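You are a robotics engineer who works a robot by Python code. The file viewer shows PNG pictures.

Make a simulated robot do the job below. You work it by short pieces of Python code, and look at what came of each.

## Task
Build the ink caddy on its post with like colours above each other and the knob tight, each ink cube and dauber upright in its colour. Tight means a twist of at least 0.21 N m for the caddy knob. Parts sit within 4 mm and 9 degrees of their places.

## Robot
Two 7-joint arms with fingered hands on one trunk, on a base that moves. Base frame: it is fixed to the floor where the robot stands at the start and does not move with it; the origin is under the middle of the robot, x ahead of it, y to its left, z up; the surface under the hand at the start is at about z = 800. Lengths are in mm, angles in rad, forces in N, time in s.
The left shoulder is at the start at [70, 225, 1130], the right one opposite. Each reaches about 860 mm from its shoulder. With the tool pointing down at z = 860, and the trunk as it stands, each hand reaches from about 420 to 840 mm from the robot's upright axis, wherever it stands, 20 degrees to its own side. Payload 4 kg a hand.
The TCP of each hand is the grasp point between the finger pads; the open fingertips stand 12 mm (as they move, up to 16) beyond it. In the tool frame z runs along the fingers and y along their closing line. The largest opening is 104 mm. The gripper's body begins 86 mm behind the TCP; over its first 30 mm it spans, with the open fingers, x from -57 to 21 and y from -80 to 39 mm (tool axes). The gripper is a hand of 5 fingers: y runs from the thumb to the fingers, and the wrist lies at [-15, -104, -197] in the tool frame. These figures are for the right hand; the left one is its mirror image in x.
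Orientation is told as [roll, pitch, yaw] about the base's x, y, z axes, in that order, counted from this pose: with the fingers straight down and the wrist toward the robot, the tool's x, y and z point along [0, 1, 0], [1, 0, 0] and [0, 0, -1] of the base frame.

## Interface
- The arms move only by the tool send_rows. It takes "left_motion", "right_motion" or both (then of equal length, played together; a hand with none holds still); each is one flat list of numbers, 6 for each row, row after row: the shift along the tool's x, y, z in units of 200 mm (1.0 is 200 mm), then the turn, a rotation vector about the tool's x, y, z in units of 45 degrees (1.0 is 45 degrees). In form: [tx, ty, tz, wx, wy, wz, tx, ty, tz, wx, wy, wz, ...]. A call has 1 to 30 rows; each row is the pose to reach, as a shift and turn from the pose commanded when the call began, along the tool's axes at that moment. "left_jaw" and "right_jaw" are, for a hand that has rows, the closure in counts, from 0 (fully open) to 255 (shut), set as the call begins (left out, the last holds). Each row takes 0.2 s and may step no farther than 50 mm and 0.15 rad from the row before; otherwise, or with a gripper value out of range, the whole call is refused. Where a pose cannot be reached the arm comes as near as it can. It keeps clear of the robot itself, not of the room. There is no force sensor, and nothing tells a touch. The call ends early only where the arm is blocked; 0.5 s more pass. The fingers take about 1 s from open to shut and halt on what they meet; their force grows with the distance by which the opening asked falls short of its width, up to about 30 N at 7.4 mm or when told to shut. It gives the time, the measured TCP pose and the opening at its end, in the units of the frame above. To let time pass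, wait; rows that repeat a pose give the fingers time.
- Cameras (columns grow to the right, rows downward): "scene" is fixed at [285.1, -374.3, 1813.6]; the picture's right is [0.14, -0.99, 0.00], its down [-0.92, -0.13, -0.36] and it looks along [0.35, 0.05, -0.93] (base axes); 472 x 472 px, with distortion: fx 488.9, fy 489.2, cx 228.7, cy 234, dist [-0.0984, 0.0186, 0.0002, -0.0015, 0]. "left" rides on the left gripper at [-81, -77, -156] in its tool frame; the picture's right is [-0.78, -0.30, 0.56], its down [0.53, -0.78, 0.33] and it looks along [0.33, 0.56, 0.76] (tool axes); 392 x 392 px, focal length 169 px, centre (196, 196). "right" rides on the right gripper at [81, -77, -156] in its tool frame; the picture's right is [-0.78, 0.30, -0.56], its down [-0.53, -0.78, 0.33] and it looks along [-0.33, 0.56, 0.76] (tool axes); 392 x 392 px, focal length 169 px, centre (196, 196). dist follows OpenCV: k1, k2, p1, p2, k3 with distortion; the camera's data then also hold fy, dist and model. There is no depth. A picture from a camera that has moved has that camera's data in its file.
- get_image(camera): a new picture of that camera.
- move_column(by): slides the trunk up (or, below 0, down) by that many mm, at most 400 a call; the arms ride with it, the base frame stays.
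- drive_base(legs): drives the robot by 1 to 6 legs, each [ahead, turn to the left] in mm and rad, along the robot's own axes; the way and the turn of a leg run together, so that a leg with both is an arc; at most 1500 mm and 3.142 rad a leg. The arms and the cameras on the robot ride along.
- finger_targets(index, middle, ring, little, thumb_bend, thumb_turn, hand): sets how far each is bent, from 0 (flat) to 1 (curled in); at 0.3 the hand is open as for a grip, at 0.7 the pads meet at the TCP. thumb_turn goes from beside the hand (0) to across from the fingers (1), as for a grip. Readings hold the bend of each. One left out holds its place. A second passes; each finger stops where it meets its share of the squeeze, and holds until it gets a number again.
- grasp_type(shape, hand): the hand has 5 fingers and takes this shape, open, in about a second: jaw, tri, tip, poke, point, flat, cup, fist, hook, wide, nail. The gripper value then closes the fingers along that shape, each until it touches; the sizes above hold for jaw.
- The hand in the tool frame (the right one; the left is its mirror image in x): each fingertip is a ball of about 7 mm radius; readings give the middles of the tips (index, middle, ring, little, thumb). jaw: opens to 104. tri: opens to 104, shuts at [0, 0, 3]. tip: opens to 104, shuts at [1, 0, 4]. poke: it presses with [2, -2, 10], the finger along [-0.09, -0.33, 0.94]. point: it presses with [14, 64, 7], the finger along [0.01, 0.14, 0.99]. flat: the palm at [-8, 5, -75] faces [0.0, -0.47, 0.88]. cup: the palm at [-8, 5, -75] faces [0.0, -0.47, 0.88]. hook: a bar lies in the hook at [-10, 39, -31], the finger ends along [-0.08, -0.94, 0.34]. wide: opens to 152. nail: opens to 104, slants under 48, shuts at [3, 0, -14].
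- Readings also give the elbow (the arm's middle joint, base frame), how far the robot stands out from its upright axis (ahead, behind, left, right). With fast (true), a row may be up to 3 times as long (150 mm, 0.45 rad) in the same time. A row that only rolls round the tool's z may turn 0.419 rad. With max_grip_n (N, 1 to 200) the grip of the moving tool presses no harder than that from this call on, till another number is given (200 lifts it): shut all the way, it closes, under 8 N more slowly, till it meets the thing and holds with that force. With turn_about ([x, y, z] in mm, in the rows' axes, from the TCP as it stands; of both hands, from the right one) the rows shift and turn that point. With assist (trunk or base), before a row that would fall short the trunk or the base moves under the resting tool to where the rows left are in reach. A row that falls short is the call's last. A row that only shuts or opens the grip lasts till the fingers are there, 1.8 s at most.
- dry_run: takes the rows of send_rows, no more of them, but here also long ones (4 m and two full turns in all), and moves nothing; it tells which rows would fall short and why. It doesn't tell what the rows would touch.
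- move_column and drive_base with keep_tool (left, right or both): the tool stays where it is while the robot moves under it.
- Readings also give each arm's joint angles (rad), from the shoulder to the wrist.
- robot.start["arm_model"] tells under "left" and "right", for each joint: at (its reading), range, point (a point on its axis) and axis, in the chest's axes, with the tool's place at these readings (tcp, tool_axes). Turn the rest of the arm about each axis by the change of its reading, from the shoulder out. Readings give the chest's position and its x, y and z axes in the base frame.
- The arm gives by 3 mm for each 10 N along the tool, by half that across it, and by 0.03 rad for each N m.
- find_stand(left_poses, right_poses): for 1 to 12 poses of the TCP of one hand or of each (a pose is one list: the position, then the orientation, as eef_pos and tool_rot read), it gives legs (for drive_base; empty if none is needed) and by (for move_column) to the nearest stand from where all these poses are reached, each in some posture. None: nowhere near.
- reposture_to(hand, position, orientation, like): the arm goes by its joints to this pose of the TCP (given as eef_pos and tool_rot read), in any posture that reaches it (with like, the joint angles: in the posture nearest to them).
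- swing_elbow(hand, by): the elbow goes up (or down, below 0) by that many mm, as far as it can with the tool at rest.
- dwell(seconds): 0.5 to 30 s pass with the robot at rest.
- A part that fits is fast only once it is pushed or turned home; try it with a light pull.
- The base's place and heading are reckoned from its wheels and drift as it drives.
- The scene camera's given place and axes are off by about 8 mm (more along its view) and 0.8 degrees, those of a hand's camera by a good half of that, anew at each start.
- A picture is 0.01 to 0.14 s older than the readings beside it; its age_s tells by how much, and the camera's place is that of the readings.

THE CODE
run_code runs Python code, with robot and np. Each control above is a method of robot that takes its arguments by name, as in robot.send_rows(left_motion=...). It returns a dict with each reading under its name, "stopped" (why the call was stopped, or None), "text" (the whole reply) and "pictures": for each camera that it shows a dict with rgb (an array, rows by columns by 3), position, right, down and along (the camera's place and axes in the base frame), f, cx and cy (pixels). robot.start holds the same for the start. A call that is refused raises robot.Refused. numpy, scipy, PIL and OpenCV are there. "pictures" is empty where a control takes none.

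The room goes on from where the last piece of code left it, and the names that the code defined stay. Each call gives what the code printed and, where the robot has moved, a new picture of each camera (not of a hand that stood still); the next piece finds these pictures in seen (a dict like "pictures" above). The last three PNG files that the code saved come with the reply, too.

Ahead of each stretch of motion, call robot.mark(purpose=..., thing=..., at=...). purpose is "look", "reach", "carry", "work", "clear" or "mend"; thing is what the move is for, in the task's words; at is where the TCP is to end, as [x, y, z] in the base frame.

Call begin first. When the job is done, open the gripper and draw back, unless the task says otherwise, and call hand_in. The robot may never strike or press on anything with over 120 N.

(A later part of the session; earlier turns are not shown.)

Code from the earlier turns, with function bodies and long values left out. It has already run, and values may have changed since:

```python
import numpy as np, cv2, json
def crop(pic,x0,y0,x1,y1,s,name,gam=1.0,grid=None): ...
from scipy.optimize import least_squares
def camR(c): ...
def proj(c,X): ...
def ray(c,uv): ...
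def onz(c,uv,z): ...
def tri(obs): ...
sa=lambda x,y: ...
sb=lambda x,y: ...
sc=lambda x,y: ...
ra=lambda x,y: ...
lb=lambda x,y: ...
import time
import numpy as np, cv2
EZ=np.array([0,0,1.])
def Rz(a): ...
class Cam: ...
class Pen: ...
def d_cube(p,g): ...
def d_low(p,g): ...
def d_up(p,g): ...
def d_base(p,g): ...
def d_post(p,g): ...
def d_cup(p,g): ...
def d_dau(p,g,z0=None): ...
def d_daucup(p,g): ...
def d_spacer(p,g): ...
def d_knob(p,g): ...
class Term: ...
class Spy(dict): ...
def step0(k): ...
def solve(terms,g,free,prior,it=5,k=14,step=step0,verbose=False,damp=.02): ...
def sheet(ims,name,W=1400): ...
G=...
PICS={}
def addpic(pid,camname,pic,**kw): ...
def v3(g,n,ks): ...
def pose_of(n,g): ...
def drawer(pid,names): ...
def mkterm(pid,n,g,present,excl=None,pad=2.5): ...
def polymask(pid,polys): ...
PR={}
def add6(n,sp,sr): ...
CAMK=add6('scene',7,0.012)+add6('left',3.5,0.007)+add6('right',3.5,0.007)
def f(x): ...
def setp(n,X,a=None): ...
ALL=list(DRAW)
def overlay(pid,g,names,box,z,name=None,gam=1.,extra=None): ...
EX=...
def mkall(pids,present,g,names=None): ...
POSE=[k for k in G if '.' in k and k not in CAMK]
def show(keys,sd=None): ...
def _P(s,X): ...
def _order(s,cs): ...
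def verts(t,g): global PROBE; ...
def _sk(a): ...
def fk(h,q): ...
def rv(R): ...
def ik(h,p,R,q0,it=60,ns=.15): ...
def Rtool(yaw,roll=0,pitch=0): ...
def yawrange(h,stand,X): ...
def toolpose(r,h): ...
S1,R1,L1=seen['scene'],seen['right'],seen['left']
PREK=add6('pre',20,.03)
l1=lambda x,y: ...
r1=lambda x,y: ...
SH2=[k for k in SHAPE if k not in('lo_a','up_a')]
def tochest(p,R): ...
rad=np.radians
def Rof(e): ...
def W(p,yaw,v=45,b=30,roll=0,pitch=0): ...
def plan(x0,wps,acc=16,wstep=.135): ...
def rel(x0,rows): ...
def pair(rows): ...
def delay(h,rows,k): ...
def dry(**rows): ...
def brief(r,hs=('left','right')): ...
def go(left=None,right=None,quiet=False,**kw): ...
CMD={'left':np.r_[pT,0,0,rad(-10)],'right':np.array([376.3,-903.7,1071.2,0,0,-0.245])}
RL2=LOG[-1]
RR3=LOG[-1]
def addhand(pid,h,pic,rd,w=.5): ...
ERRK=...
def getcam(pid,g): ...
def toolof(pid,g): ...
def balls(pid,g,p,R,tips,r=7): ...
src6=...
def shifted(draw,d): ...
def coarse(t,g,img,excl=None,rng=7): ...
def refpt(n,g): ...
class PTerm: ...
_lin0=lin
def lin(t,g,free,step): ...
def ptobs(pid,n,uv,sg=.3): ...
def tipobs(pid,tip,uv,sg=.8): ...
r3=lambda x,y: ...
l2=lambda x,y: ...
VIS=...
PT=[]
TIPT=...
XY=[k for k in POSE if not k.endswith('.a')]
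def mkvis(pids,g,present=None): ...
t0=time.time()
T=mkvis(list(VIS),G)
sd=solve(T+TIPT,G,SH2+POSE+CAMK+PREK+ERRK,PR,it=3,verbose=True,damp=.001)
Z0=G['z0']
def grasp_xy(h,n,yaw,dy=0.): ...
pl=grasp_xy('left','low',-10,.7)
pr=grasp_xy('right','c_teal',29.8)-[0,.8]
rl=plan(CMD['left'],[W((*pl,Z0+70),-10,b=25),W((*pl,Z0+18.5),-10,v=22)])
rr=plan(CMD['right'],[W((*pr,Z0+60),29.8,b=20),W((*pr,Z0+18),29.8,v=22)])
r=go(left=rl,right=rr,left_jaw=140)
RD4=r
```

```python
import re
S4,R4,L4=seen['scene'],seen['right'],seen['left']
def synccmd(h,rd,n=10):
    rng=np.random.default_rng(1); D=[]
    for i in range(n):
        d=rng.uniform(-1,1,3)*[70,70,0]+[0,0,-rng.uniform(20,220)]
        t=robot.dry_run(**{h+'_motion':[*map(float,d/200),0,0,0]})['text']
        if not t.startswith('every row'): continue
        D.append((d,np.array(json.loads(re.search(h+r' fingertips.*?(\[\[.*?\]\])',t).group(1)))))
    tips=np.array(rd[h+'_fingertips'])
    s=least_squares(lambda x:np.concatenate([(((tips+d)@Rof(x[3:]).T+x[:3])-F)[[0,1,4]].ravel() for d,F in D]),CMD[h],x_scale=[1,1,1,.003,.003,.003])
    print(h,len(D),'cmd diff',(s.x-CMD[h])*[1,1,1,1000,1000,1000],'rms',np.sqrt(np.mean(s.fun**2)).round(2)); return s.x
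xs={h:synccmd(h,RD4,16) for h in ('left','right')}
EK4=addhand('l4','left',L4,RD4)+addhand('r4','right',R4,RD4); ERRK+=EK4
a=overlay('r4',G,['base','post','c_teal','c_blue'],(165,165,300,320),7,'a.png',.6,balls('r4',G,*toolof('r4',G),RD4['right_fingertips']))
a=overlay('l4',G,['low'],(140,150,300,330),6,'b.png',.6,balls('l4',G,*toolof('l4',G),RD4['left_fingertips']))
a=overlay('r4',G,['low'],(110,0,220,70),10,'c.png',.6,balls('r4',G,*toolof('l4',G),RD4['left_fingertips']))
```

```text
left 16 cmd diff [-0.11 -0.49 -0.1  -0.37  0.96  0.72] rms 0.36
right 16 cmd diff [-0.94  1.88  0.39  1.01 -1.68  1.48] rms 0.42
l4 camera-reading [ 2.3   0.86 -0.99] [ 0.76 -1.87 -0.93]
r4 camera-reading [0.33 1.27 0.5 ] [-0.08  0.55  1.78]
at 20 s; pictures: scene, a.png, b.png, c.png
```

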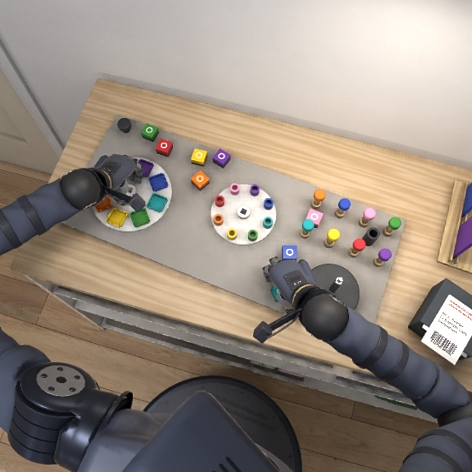

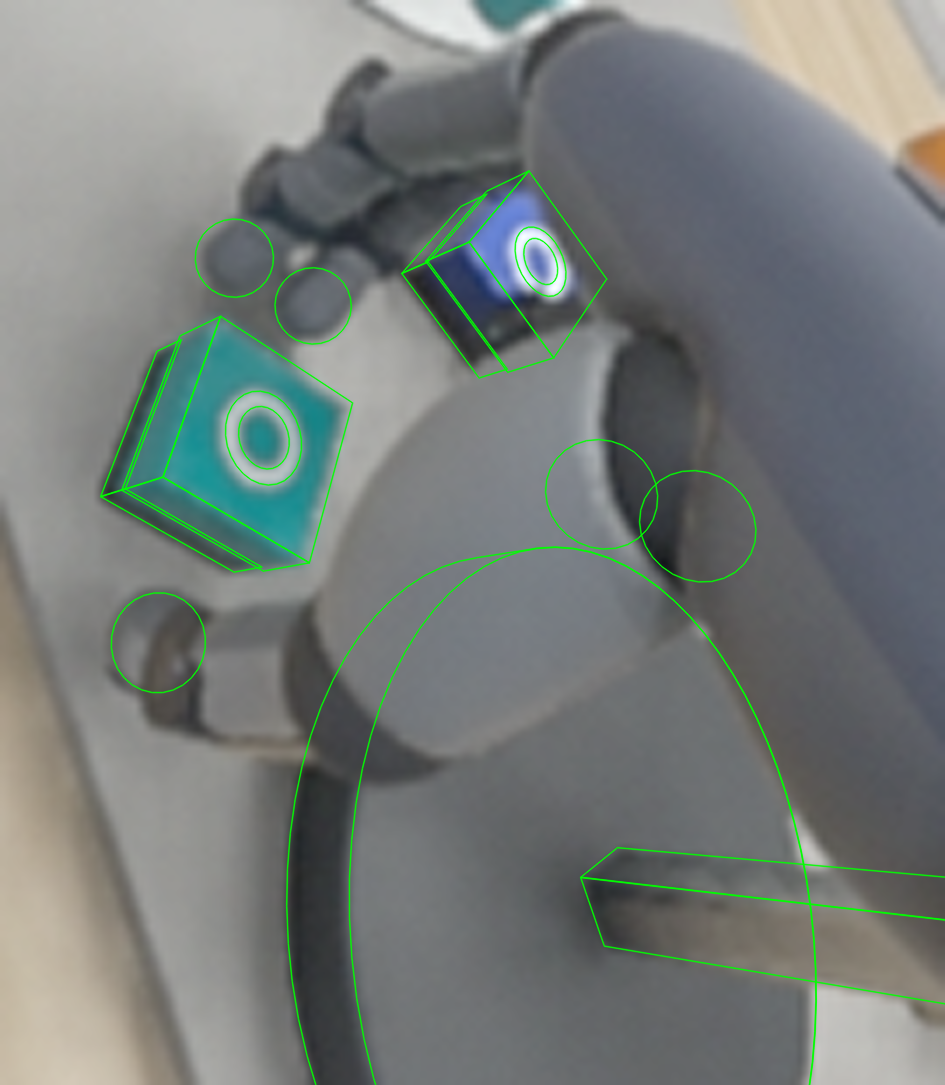

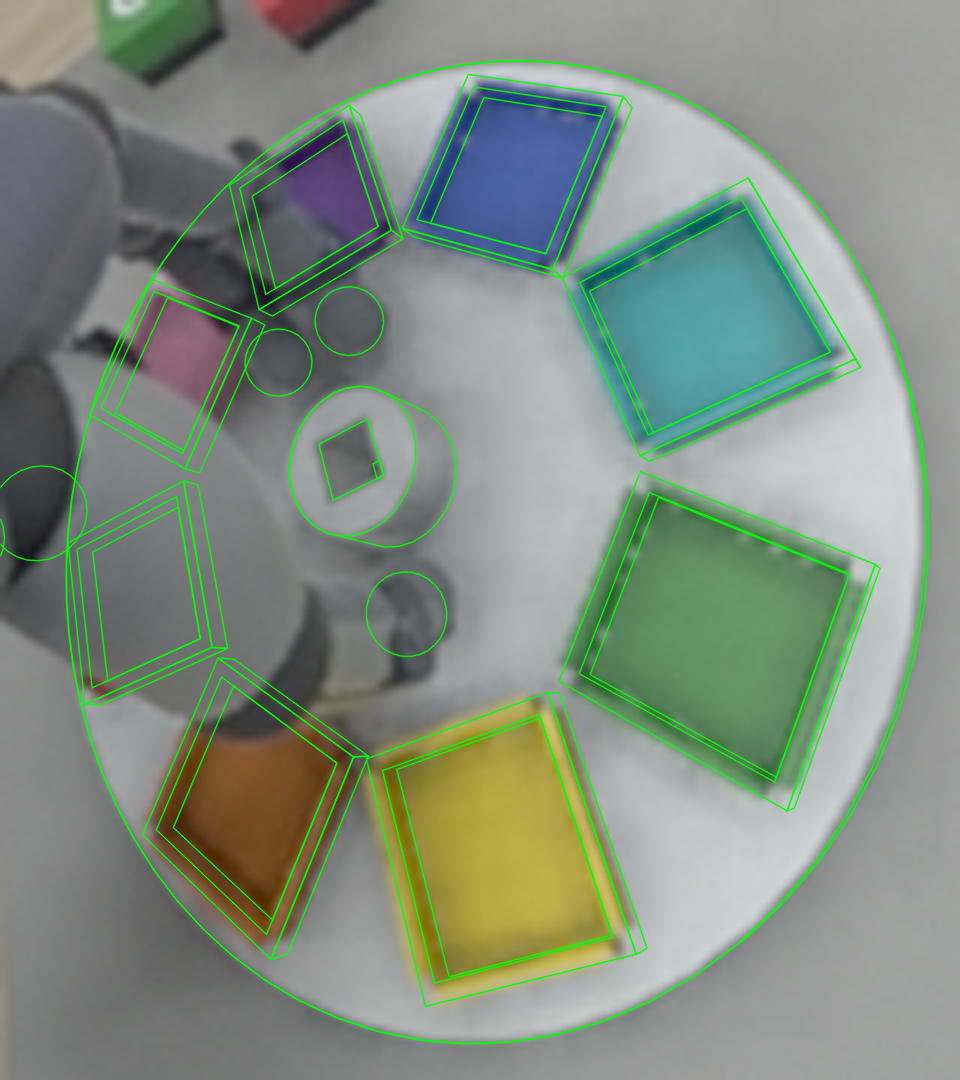

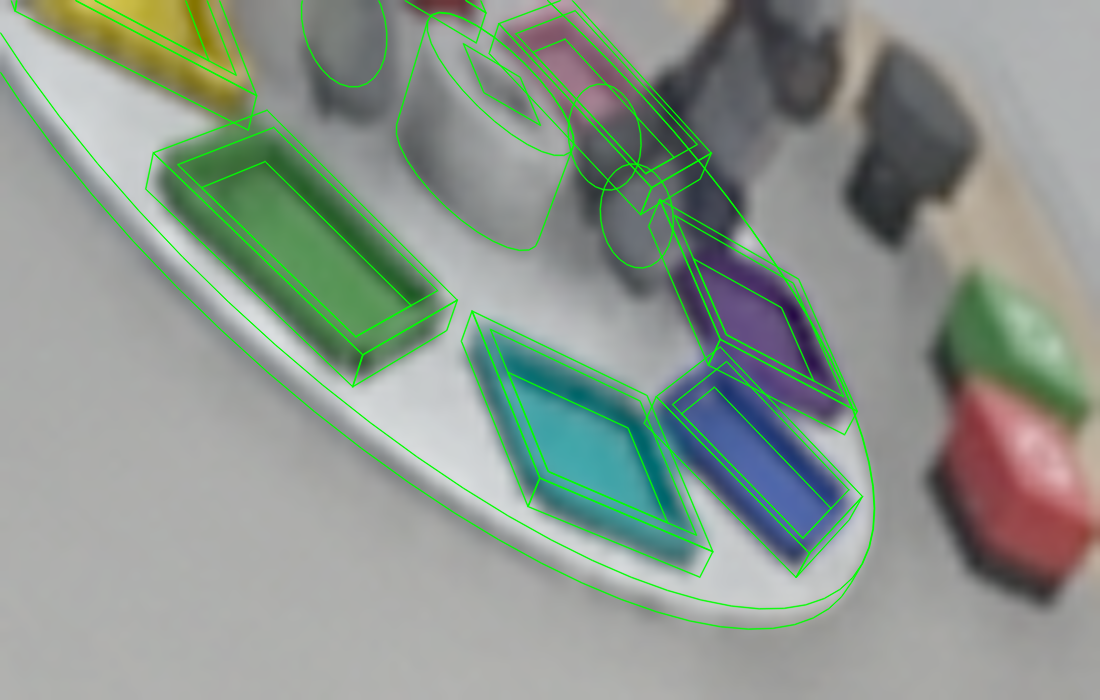

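```python
CMD['right']=xs['right']-(xs['left']-CMD['left'])*[0,0,0,0,0,0]; CMD['right'][3:5]=0.5*CMD['right'][3:5]
r4=lambda x,y:np.array([165+x/7,165+y/7]); l4=lambda x,y:np.array([140+x/6,150+y/6])
EX['r4']=polymask('r4',[[r4(185,250),r4(230,160),r4(350,45),r4(520,30),r4(600,-10),(300,175),(392,230),(392,392),(330,392),r4(945,1000),r4(700,650),r4(460,780),r4(370,800),r4(150,745),r4(95,660),r4(140,585),r4(300,590),r4(350,490),r4(440,380),r4(570,290),r4(510,175),r4(420,290),r4(340,350),r4(270,340),r4(210,305)],[(150,0),(200,0),(200,25),(180,32),(168,28)],[(138,0),(150,0),(150,13),(140,13)]])
EX['l4']=polymask('l4',[[(0,230),(130,160),l4(50,70),l4(250,125),l4(380,260),l4(400,340),l4(340,375),l4(300,410),l4(250,405),l4(200,320),l4(110,270),l4(110,330),l4(230,430),l4(320,570),l4(440,550),l4(470,620),l4(440,700),l4(330,730),l4(250,760),l4(90,700),(100,392),(0,392)]])
VIS['l4']=['low','up']+['c_'+c for c in('green','red','yellow','purple','orange')]
VIS['r4']=['low','up','base']+['c_'+c for c in('green','red','yellow','purple','orange','teal')]
TIPT=TIPT[:3]+[tipobs('r4',RD4['right_fingertips'][0],r4(238,257)),tipobs('r4',RD4['right_fingertips'][1],r4(313,305)),tipobs('l4',RD4['left_fingertips'][0],l4(349,320)),tipobs('l4',RD4['left_fingertips'][1],l4(280,362)),tipobs('l4',RD4['left_fingertips'][4],l4(411,608),1.)]
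t0=time.time(); T=mkvis(list(VIS),G)
sd=solve(T+TIPT,G,SH2+POSE+CAMK+PREK+ERRK,PR,it=3,verbose=True,damp=.001); print(time.time()-t0)
show(SH2,sd);show(['low.x','low.y','low.a','base.x','base.y','post.a','c_teal.x','c_teal.y','d_red.x','d_red.y'],sd);show(CAMK+PREK,sd);show(EK4)
print([(t.name,t.f(G).round(1).tolist()) for t in TIPT])
print(toolof('l4',G)[0],CMD['left'],toolof('r4',G)[0],CMD['right'])
cam=getcam('r4',G); X=np.array([745,-95,822.]); print('px per mm',[(cam(X+d)-cam(X))[0] for d in np.eye(3)])
a=overlay('r4',G,[],(130,0,200,45),16,None,.7,balls('r4',G,*toolof('l4',G),RD4['left_fingertips'])); b=overlay('r4',G,[],(130,0,200,45),16,None,.7); sheet([a,b],'a.png')
addpic('s4','scene',S4,err='pre',piv=np.array([650,-400,800.]))
a=overlay('s4',G,[],(100,150,160,215),10,None,.7,balls('s4',G,*toolof('l4',G),RD4['left_fingertips'])); b=overlay('s4',G,[],(250,245,310,310),10,None,.7,balls('s4',G,*toolof('r4',G),RD4['right_fingertips'])); sheet([a,b],'b.png')
```

```text
rms 8.01 step 1.21
rms 7.79 step 0.88
rms 7.76 step 0.59
77.9863121509552
z0 806.85±1.06, cu_h 14.81±0.03, cu_hb 14.33±0.03, cu_zb 7.88±0.09, cu_z 20.87±0.05, cu_r1 7.79±0.03, cu_r0 4.90±0.03, lo_t 4.30±0.07, lo_R 92.15±0.11, lo_r 66.23±0.08, lo_ho 18.33±0.03, lo_hi 15.90±0.03, lo_w 5.11±0.06, hub_r 13.98±0.04, lo_hz 20.18±0.09, hole_h 5.86±0.04, up_t 4.34±0.06, up_R 72.28±0.09, up_r 58.14±0.07, so_ro 10.16±0.02, so_ri 6.26±0.02, so_z 22.14±0.06, up_hz 15.90±0.08, ba_R 59.49±0.07, ba_t 15.90±0.09, po_h 5.71±0.03, po_z 96.57±0.19, st_r 3.36±0.06, st_z 110.87±0.16, cp_ro 10.93±0.06, cp_ri 6.74±0.15, cp_z 13.44±0.14, da_r 5.39±0.07, da_R 11.85±0.03, da_z0 46.71±0.15, da_z 58.83±0.13, sp_ro 13.05±0.07, sp_ri 8.29±0.11, sp_z 43.42±0.24, kn_r 9.64±0.21, kn_R 15.47±0.13, kn_z0 14.01±0.38, kn_z 25.24±0.29,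 sig_scene 0.53±0.01, sig_left 0.73±0.01, sig_right 0.67±0.01
low.x 716.60±0.77, low.y -86.44±0.58, low.a 75.73±0.05, base.x 553.13±0.67, base.y -546.37±0.45, post.a -18.52±0.57, c_teal.x 537.53±0.64, c_teal.y -442.51±0.43, d_red.x 648.86±0.74, d_red.y -590.41±0.47
scene.x 2.18±0.95, scene.y 3.61±0.93, scene.z 8.78±1.01, scene.rx -0.57±0.04, scene.ry -0.31±0.05, scene.rz -0.25±0.07, left.x -1.80±0.51, left.y -0.90±0.46, left.z -2.98±1.03, left.rx -0.28±0.05, left.ry 0.27±0.05, left.rz 0.05±0.06, right.x -4.63±0.42, right.y -0.19±0.42, right.z -4.85±1.01, right.rx 0.20±0.05, right.ry 0.15±0.05, right.rz 0.27±0.06, pre.x 1.40±0.57, pre.y -0.42±0.58, pre.z 0.29±0.27, pre.rx 0.01±0.03, pre.ry 0.02±0.03, pre.rz -0.20±0.06
el4.x -0.11, el4.y -0.37, el4.z 0.23, el4.rx -0.03, el4.ry 0.00, el4.rz -0.00, er4.x 0.28, er4.y 0.10, er4.z 0.19, er4.rx -0.01, er4.ry -0.05, er4.rz 0.01
[('r3:tip', [-0.4, 0.1]), ('r3:tip', [0.0, 0.4]), ('r3:tip', [0.4, 0.5]), ('r4:tip', [-0.6, 0.1]), ('r4:tip', [0.0, 0.1]), ('l4:tip', [-0.1, -0.1]), ('l4:tip', [-0.4, -0.3]), ('l4:tip', [-1.0, 0.5])]
[717.55 -86.15 825.59] [716.25 -87.02 825.51   0.     0.    -0.17] [ 535.35 -439.61  824.96] [ 536.67 -441.09  825.39    0.     -0.      0.52]
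px per mm [array([0.38, 0.14]), array([-0.27, -0.44]), array([ 0.23, -0.58])]
at 20 s; pictures: a.png, b.png
```

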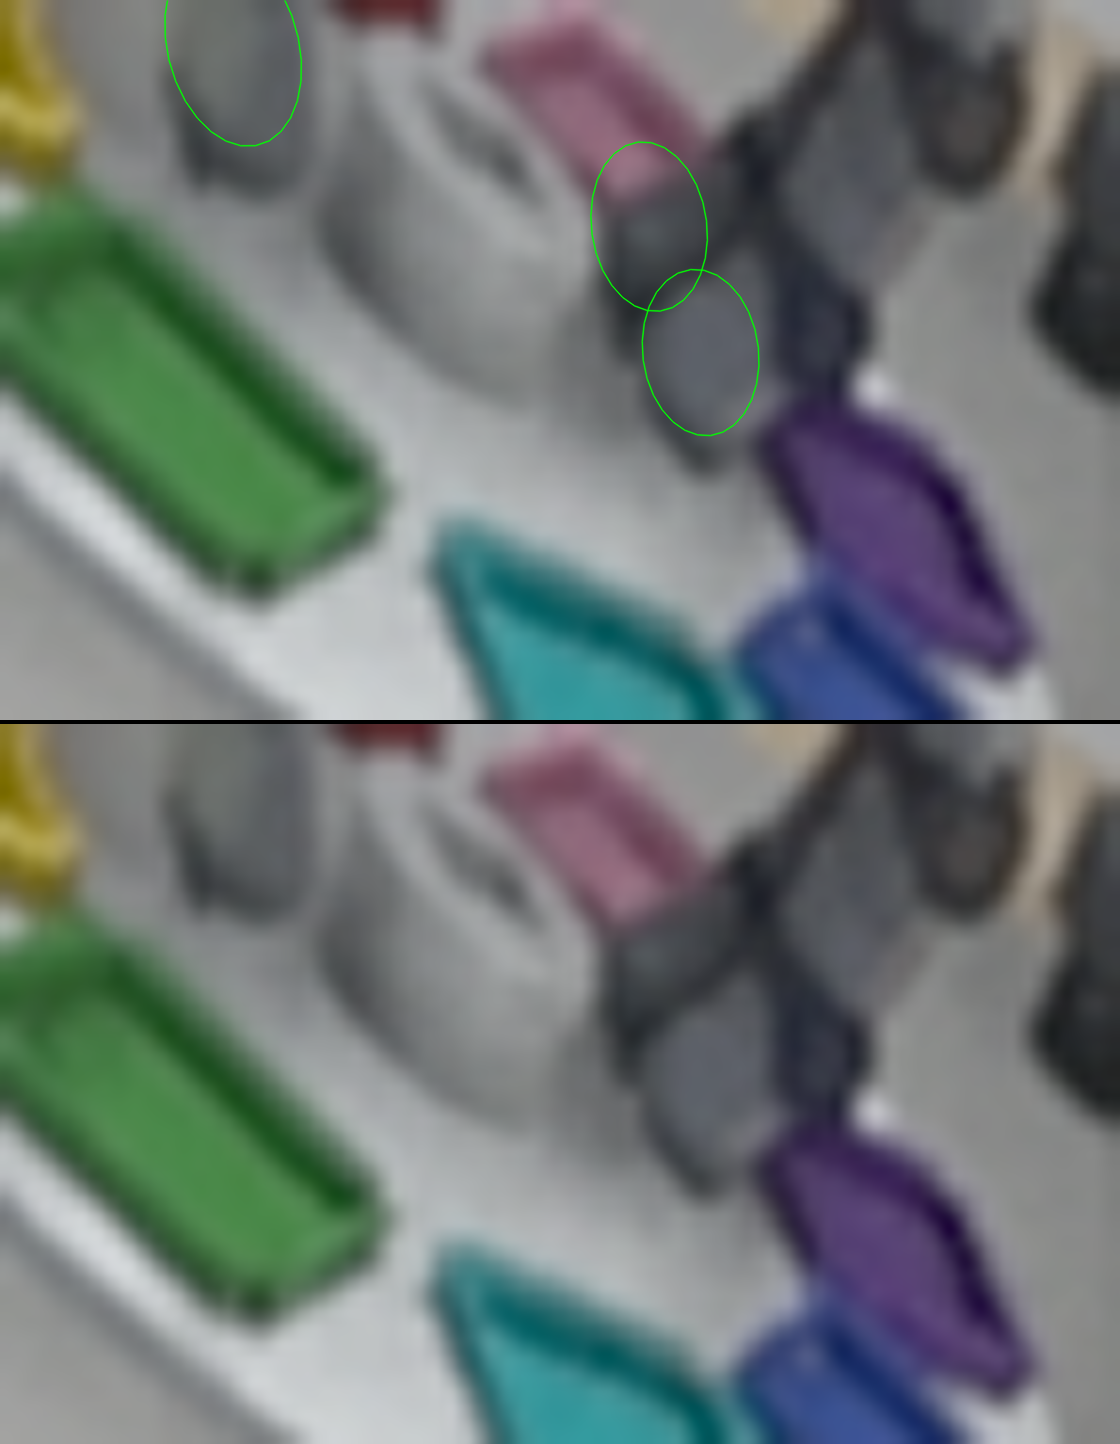

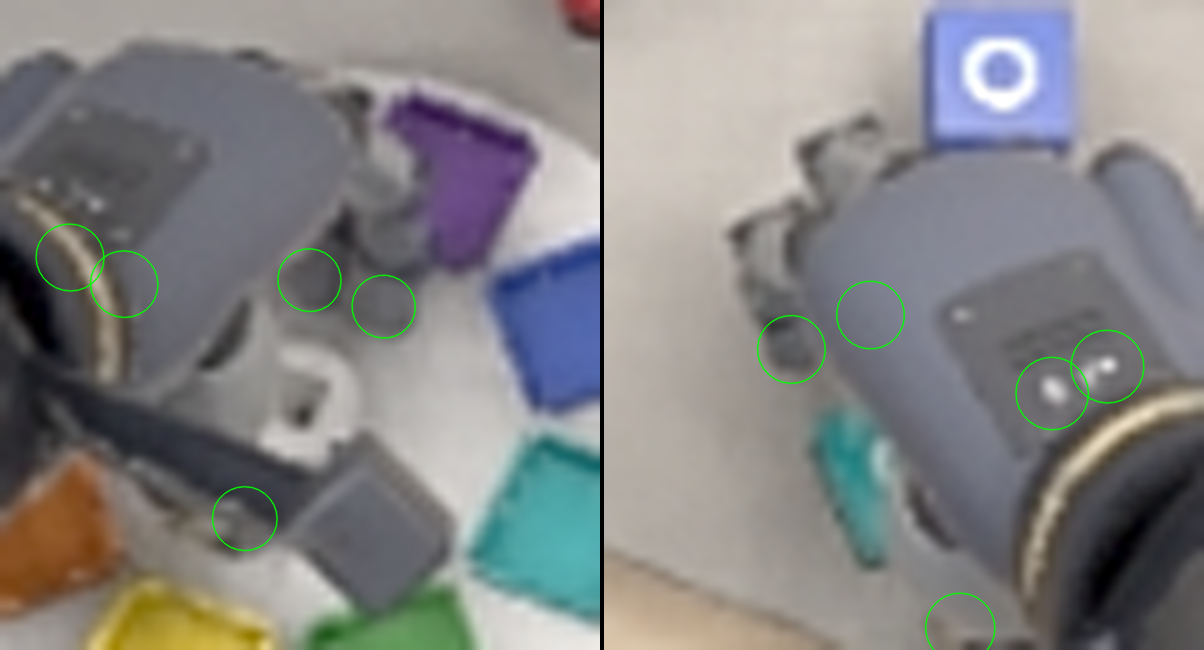

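```python
cl=getcam('l4',G).dict(); cr=getcam('r4',G).dict(); cs=getcam('s4',G).dict()
r4b=lambda x,y:np.array([130+x/16,y/16]); s4b=lambda x,y:np.array([100+x/10,150+y/10])
p,R=toolof('l4',G)
for i,a,b in ((0,l4(349,320),r4b(702,398)),(1,l4(280,362),r4b(655,283)),(4,l4(411,608),r4b(240,95))):
    X,e=tri([(cl,a),(cr,b)]); print(i,X,'pred',p+R@RD4['left_fingertips'][i],e)
crop(L4,170,185,225,275,12,'a.png',.8); crop(R4,175,185,235,280,12,'b.png',.8)
a=overlay('r4',G,['low'],(130,0,200,45),16,'c.png',.7)
```

```text
0 [748.19 -98.28 817.09] pred [744.43 -99.63 822.02] [array([-0.02, -0.3 ]), array([-0.2 , -0.06])]
1 [752.77 -80.   817.02] pred [748.18 -81.81 822.87] [array([-0.03, -0.66]), array([-0.43, -0.17])]
4 [689.96 -80.64 820.  ] pred [688.5  -80.53 823.37] [array([ 0.04, -0.5 ]), array([-0.29, -0.22])]
at 20 s; pictures: a.png, b.png, c.png
```

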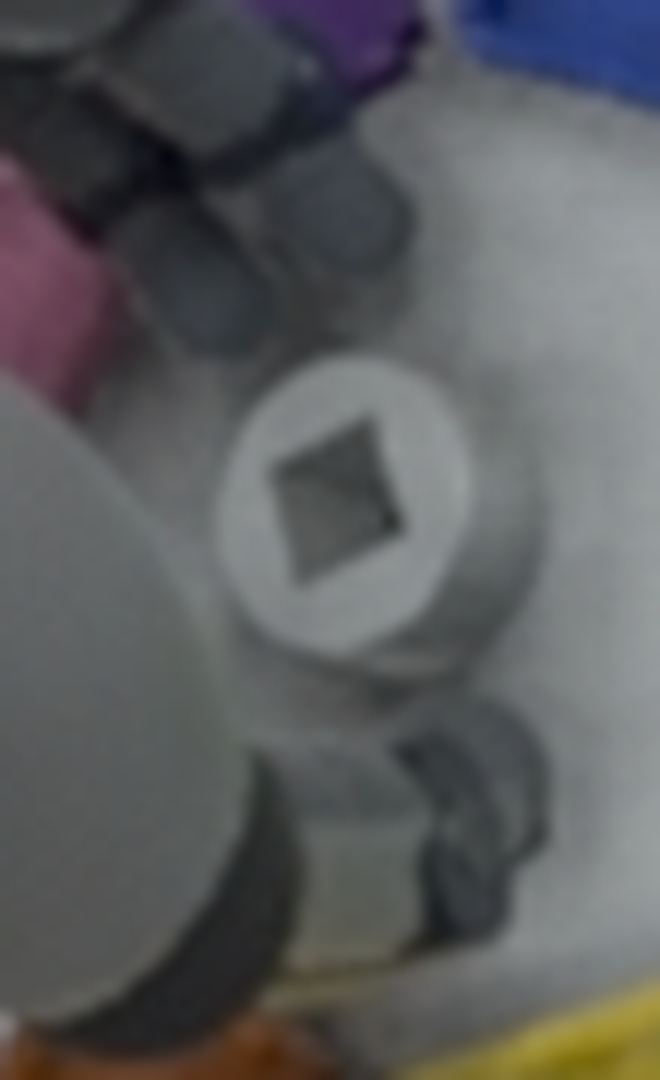

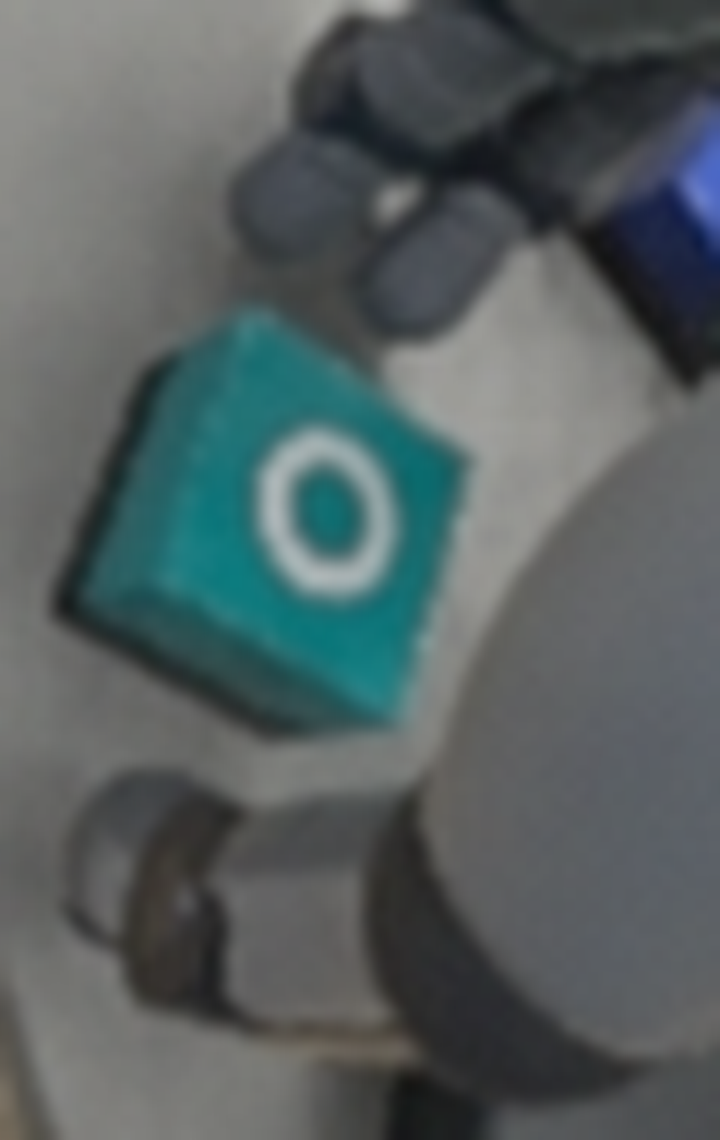

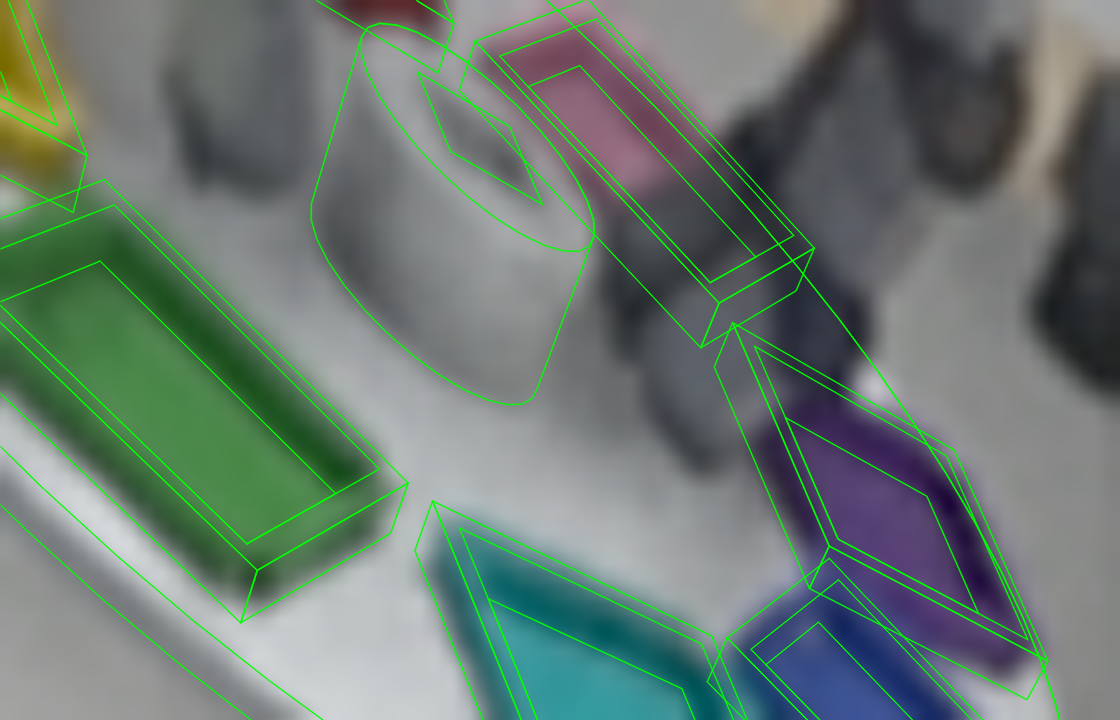

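```python
xl=CMD['left'].copy(); xl[:2]+=[-1.5,-.6]
xr=CMD['right'].copy(); xr[:2]+=[1.7,-2.6]
r=go(left=xl[None],right=xr[None],quiet=True)
r=go(left=xl[None],right=xr[None],left_jaw=255,right_jaw=255,max_grip_n=14); RD5=r
```

```text
t 23.2 stopped: None chest z 1130.4
  left [717.1, -86.8, 826.8] err [2.35 0.82 1.29] rot err mrad [-3. -3.  1.] gap 18.9 bend [0.64, 0.63, 0.98, 0.99, 0.61, 1.0] 
     tips [[-8.8, 15.6, 3.6], [8.6, 15.9, 3.4], [-0.3, -19.8, 2.8]] q [0.635, 1.36, -0.866, 1.96, 0.878, -0.932, 0.799]
  right [536.0, -442.9, 825.7] err [-2.37  0.79  0.31] rot err mrad [-3.  5.  1.] gap 25.6 bend [0.61, 0.61, 0.99, 1.0, 0.59, 1.0] 
     tips [[8.9, 18.8, 4.1], [-7.6, 18.1, 4.3], [1.7, -20.9, 2.4]] q [0.853, 0.52, -1.19, 2.155, 0.649, -1.356, 0.642]
at 23 s; pictures: scene, right, left
```

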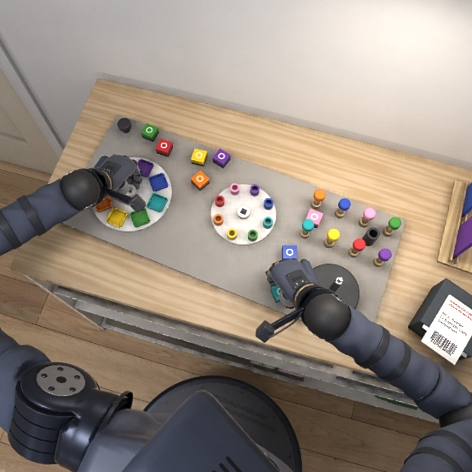

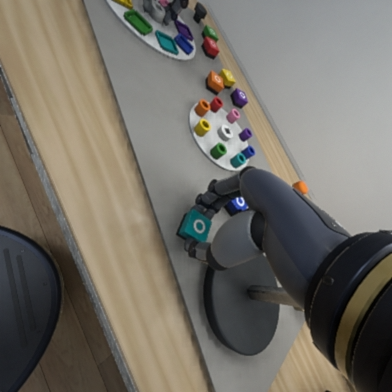

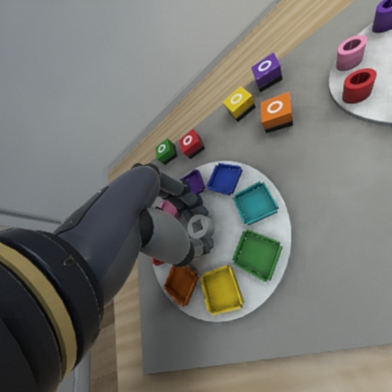

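```python
S5,R5,L5=seen['scene'],seen['right'],seen['left']
crop(R1,45,70,225,220,6,'a.png',.7); crop(S1,400,170,472,370,6,'b.png',.7)
ims=[cv2.resize(((np.asarray(p['rgb'])[y0:y1,x0:x1]/255.)**.7*255).astype(np.uint8),None,fx=8,fy=8,interpolation=cv2.INTER_CUBIC) for p,(x0,y0,x1,y1) in ((L5,(160,170,235,275)),(R5,(165,170,240,275)))]
sheet(ims,'c.png')
```

```text
at 23 s; pictures: a.png, b.png, c.png
```

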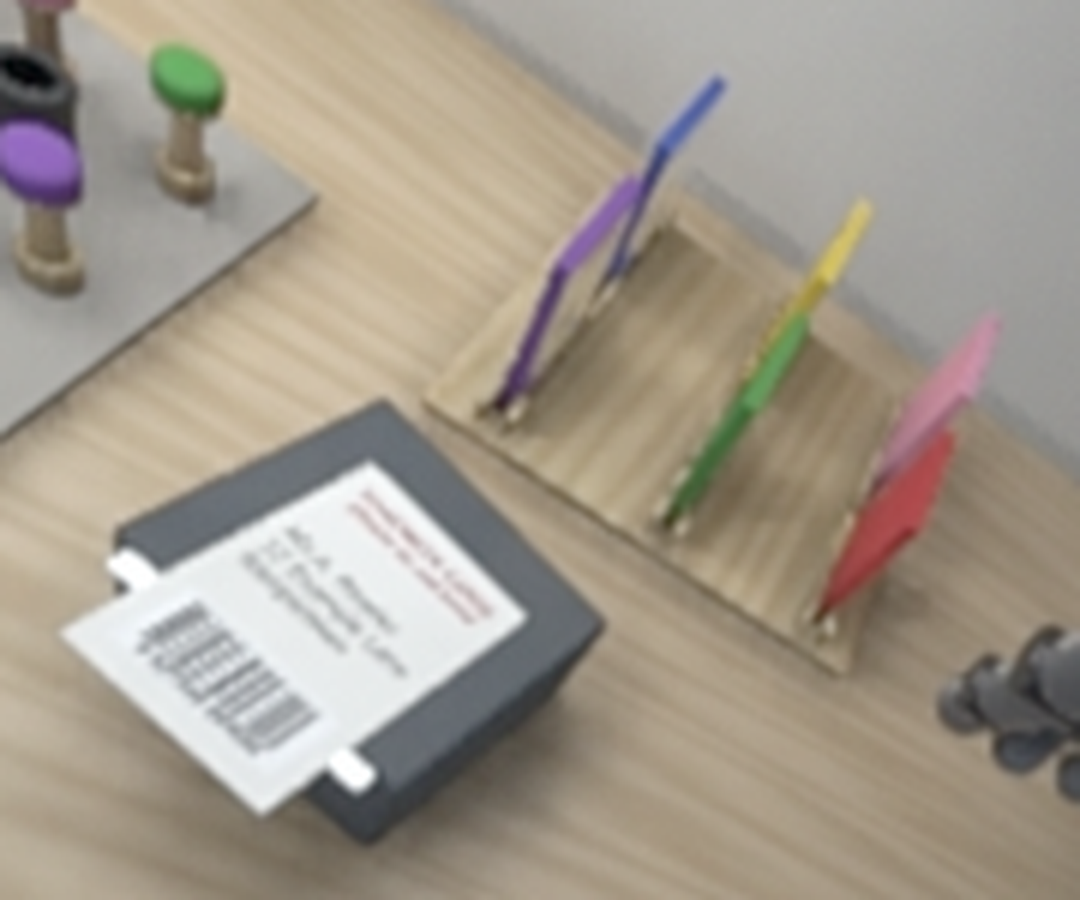

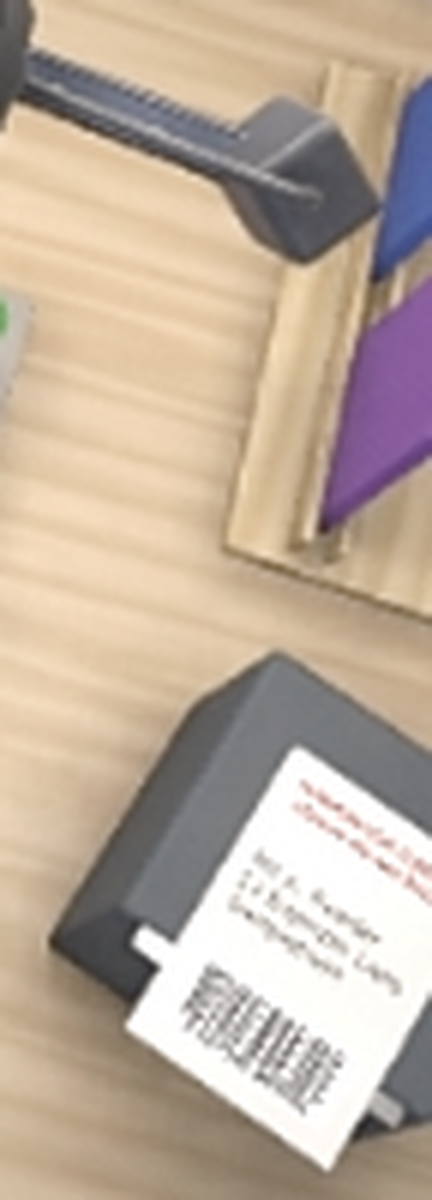

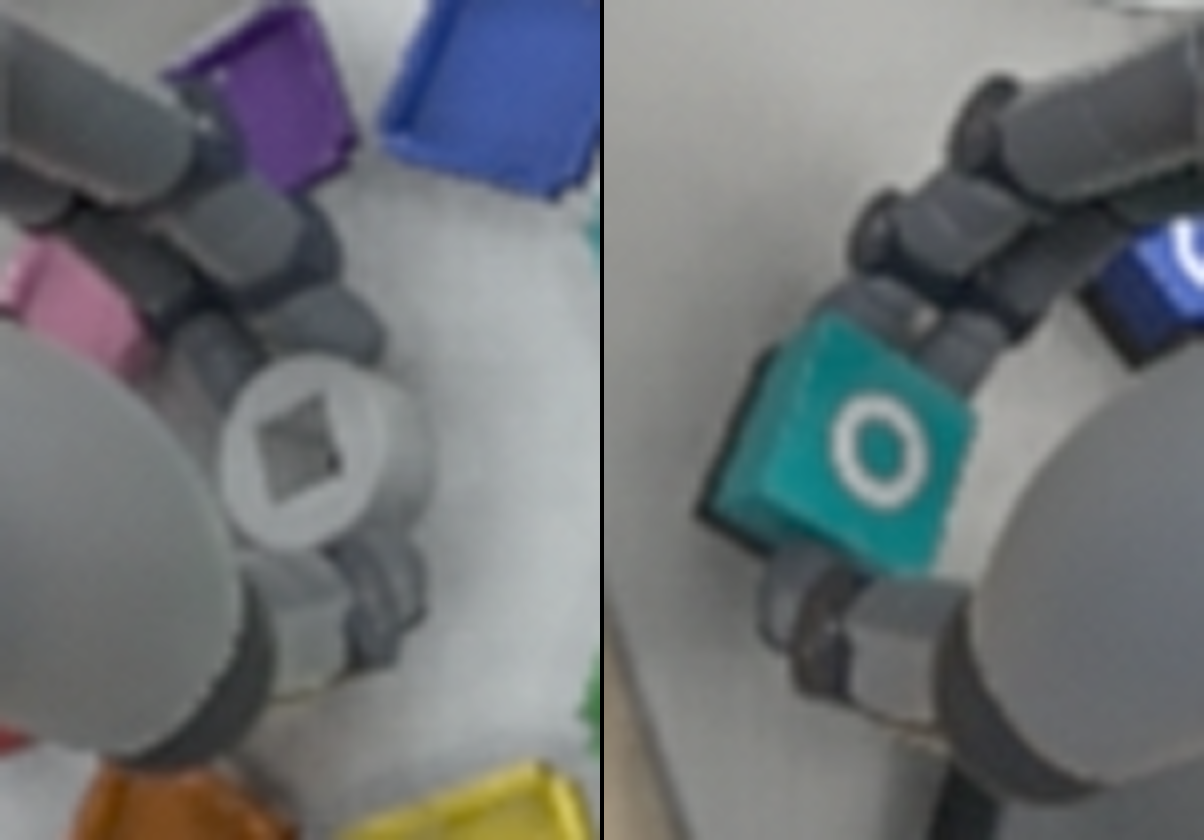

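```python
c1=getcam('r1',G).dict(); c2=getcam('s1',G).dict()
a=lambda x,y:np.array([45+x/6,70+y/6]); b=lambda x,y:np.array([400+x/6,170+y/6])
for u,v in ((a(385,398),b(280,652)),(a(112,565),b(135,935)),(a(62,635),b(127,1028)),(a(262,815),b(328,1170)),(a(425,403),b(226,547))): print(tri([(c1,u),(c2,v)]))
print(onz(c2,b(50,945),803))
Z0=G['z0']; BX,BY=G['base.x'],G['base.y']
dy=np.degrees(G['post.a']-G['low.a']); print(dy)
yl=-10+dy
x=CMD['left']; rl=plan(x,[W((x[0],x[1],Z0+90),-10,v=25,b=45),W((640,-330,Z0+150),-60,b=90),W((BX,BY,Z0+142),yl,v=35)])
x=CMD['right']; rr=plan(x,[W((x[0]-5,x[1],Z0+145),30,b=50),W((470,-620,Z0+145),30,b=50),W((445,-690,Z0+105),30)])
print(len(rl),len(rr),dry(left=rl,right=rr))
a_,_=pair({'l':rl,'r':rr}); print(np.linalg.norm(a_['l'][:,:3]-a_['r'][:,:3],axis=1).round())
```

```text
(array([ 598.08, -769.1 ,  871.17]), [array([ 0.06, -0.03]), array([-0.05,  0.05])])
(array([ 495.56, -721.62,  868.24]), [array([ 0.59, -0.48]), array([-0.36,  0.58])])
(array([ 465.9 , -719.66,  870.08]), [array([ 0.04, -0.04]), array([-0.02,  0.04])])
(array([ 429.1 , -786.28,  869.64]), [array([ 0.1 , -0.11]), array([-0.06,  0.12])])
(array([ 657.9 , -777.89,  803.76]), [array([-0.11,  0.05]), array([ 0.12, -0.1 ])])
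[[ 503.97 -716.56  803.  ]]
-94.25224998815533
18 12 every row is in reach
left fingertips at the last pose, as now bent (base frame): [[542.0, -559.0, 945.0], [558.0, -564.0, 945.0], [579.0, -546.0, 1009.0], [590.0, -547.0, 1015.0], [558.0, -527.0, 946.0]]
right fingertips at the last pose, as now bent (base frame): [[457.0, -673.0, 908.0], [465.0, -688.0, 908.0], [452.0, -716.0, 973.0], [456.0, -726.0, 979.0], [426.0, -700.0, 909.0]]
[397. 398. 391. 369. 365. 368. 370. 373. 377. 374. 360. 334. 303. 272. 241. 211. 190. 184.]
at 23 s; pictures: scene
```

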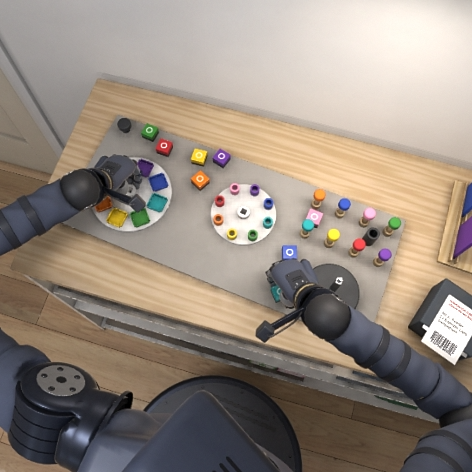

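```python
x=CMD['left']; rl=plan(x,[W((x[0],x[1],Z0+90),-10,v=25,b=45),W((640,-330,Z0+168),-60,b=90),W((BX,BY,Z0+150),yl,v=35)])
robot.mark(purpose='carry',thing='lower tray (teal ink cube held aside)',at=[BX,BY,Z0+150])
r=go(left=rl,right=rr); RD6=r
```

```text
t 27.9 stopped: None chest z 1129.5
  left [554.7, -547.4, 954.9] err [ 1.57 -1.03 -1.95] rot err mrad [-3.  0.  1.] gap 17.9 bend [0.64, 0.63, 1.0, 1.0, 0.61, 1.0] 
     tips [[-8.9, 14.4, 3.5], [7.8, 17.1, 4.1], [-0.3, -19.8, 2.8]] q [1.223, 0.216, -1.066, 1.663, 1.417, -1.379, -0.265]
  right [445.8, -687.6, 910.3] err [ 0.8   2.4  -1.55] rot err mrad [-2.  2. -1.] gap 25.1 bend [0.61, 0.62, 1.0, 1.0, 0.59, 1.0] 
     tips [[8.9, 18.8, 4.1], [-7.6, 18.1, 4.3], [1.7, -20.9, 2.4]] q [0.611, 1.511, -0.679, 2.36, 1.445, -0.916, 0.07]
at 28 s; pictures: scene, right, left
```

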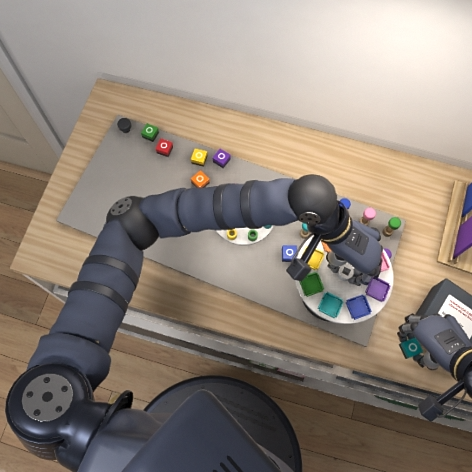

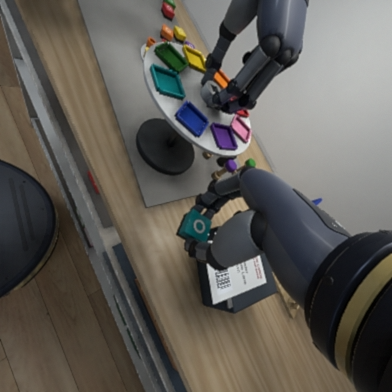

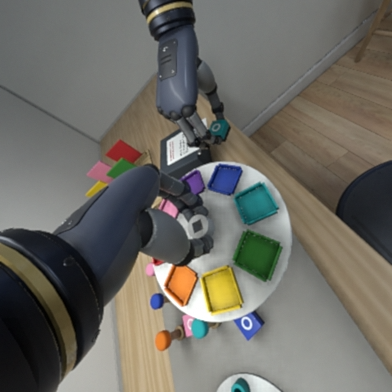

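```python
S6,R6,L6=seen['scene'],seen['right'],seen['left']
EK6=addhand('l6','left',L6,RD6)+addhand('r6','right',R6,RD6); ERRK+=EK6
addpic('s6','scene',S6,err='pre',piv=np.array([650,-400,800.]))
def toolgrid(pid,hp,g):
    p,R=toolof(hp,g); cam=getcam(pid,g); return [('ax',cam(p+np.array([[0,0,z] for z in (-130,0)])@R.T))]+balls(pid,g,p,R,[[0,0,z] for z in (0,-20,-40,-60,-80,-100)],1.)
overlay('r6',G,[],(130,0,320,185),6,'a.png',.6,balls('r6',G,*toolof('l6',G),RD6['left_fingertips'])+toolgrid('r6','l6',G))
overlay('l6',G,[],(135,0,245,160),8,'b.png',.6,balls('l6',G,*toolof('r6',G),RD6['right_fingertips'])+toolgrid('l6','r6',G))
overlay('s6',G,[],(280,170,472,425),5,'c.png',.7,balls('s6',G,*toolof('r6',G),RD6['right_fingertips'])+balls('s6',G,*toolof('l6',G),RD6['left_fingertips']));
```

```text
l6 camera-reading [-0.25  1.97  1.33] [-1.17 -0.97  0.66]
r6 camera-reading [-1.19 -0.52 -1.76] [1.76 1.07 1.48]
at 28 s; pictures: a.png, b.png, c.png
```

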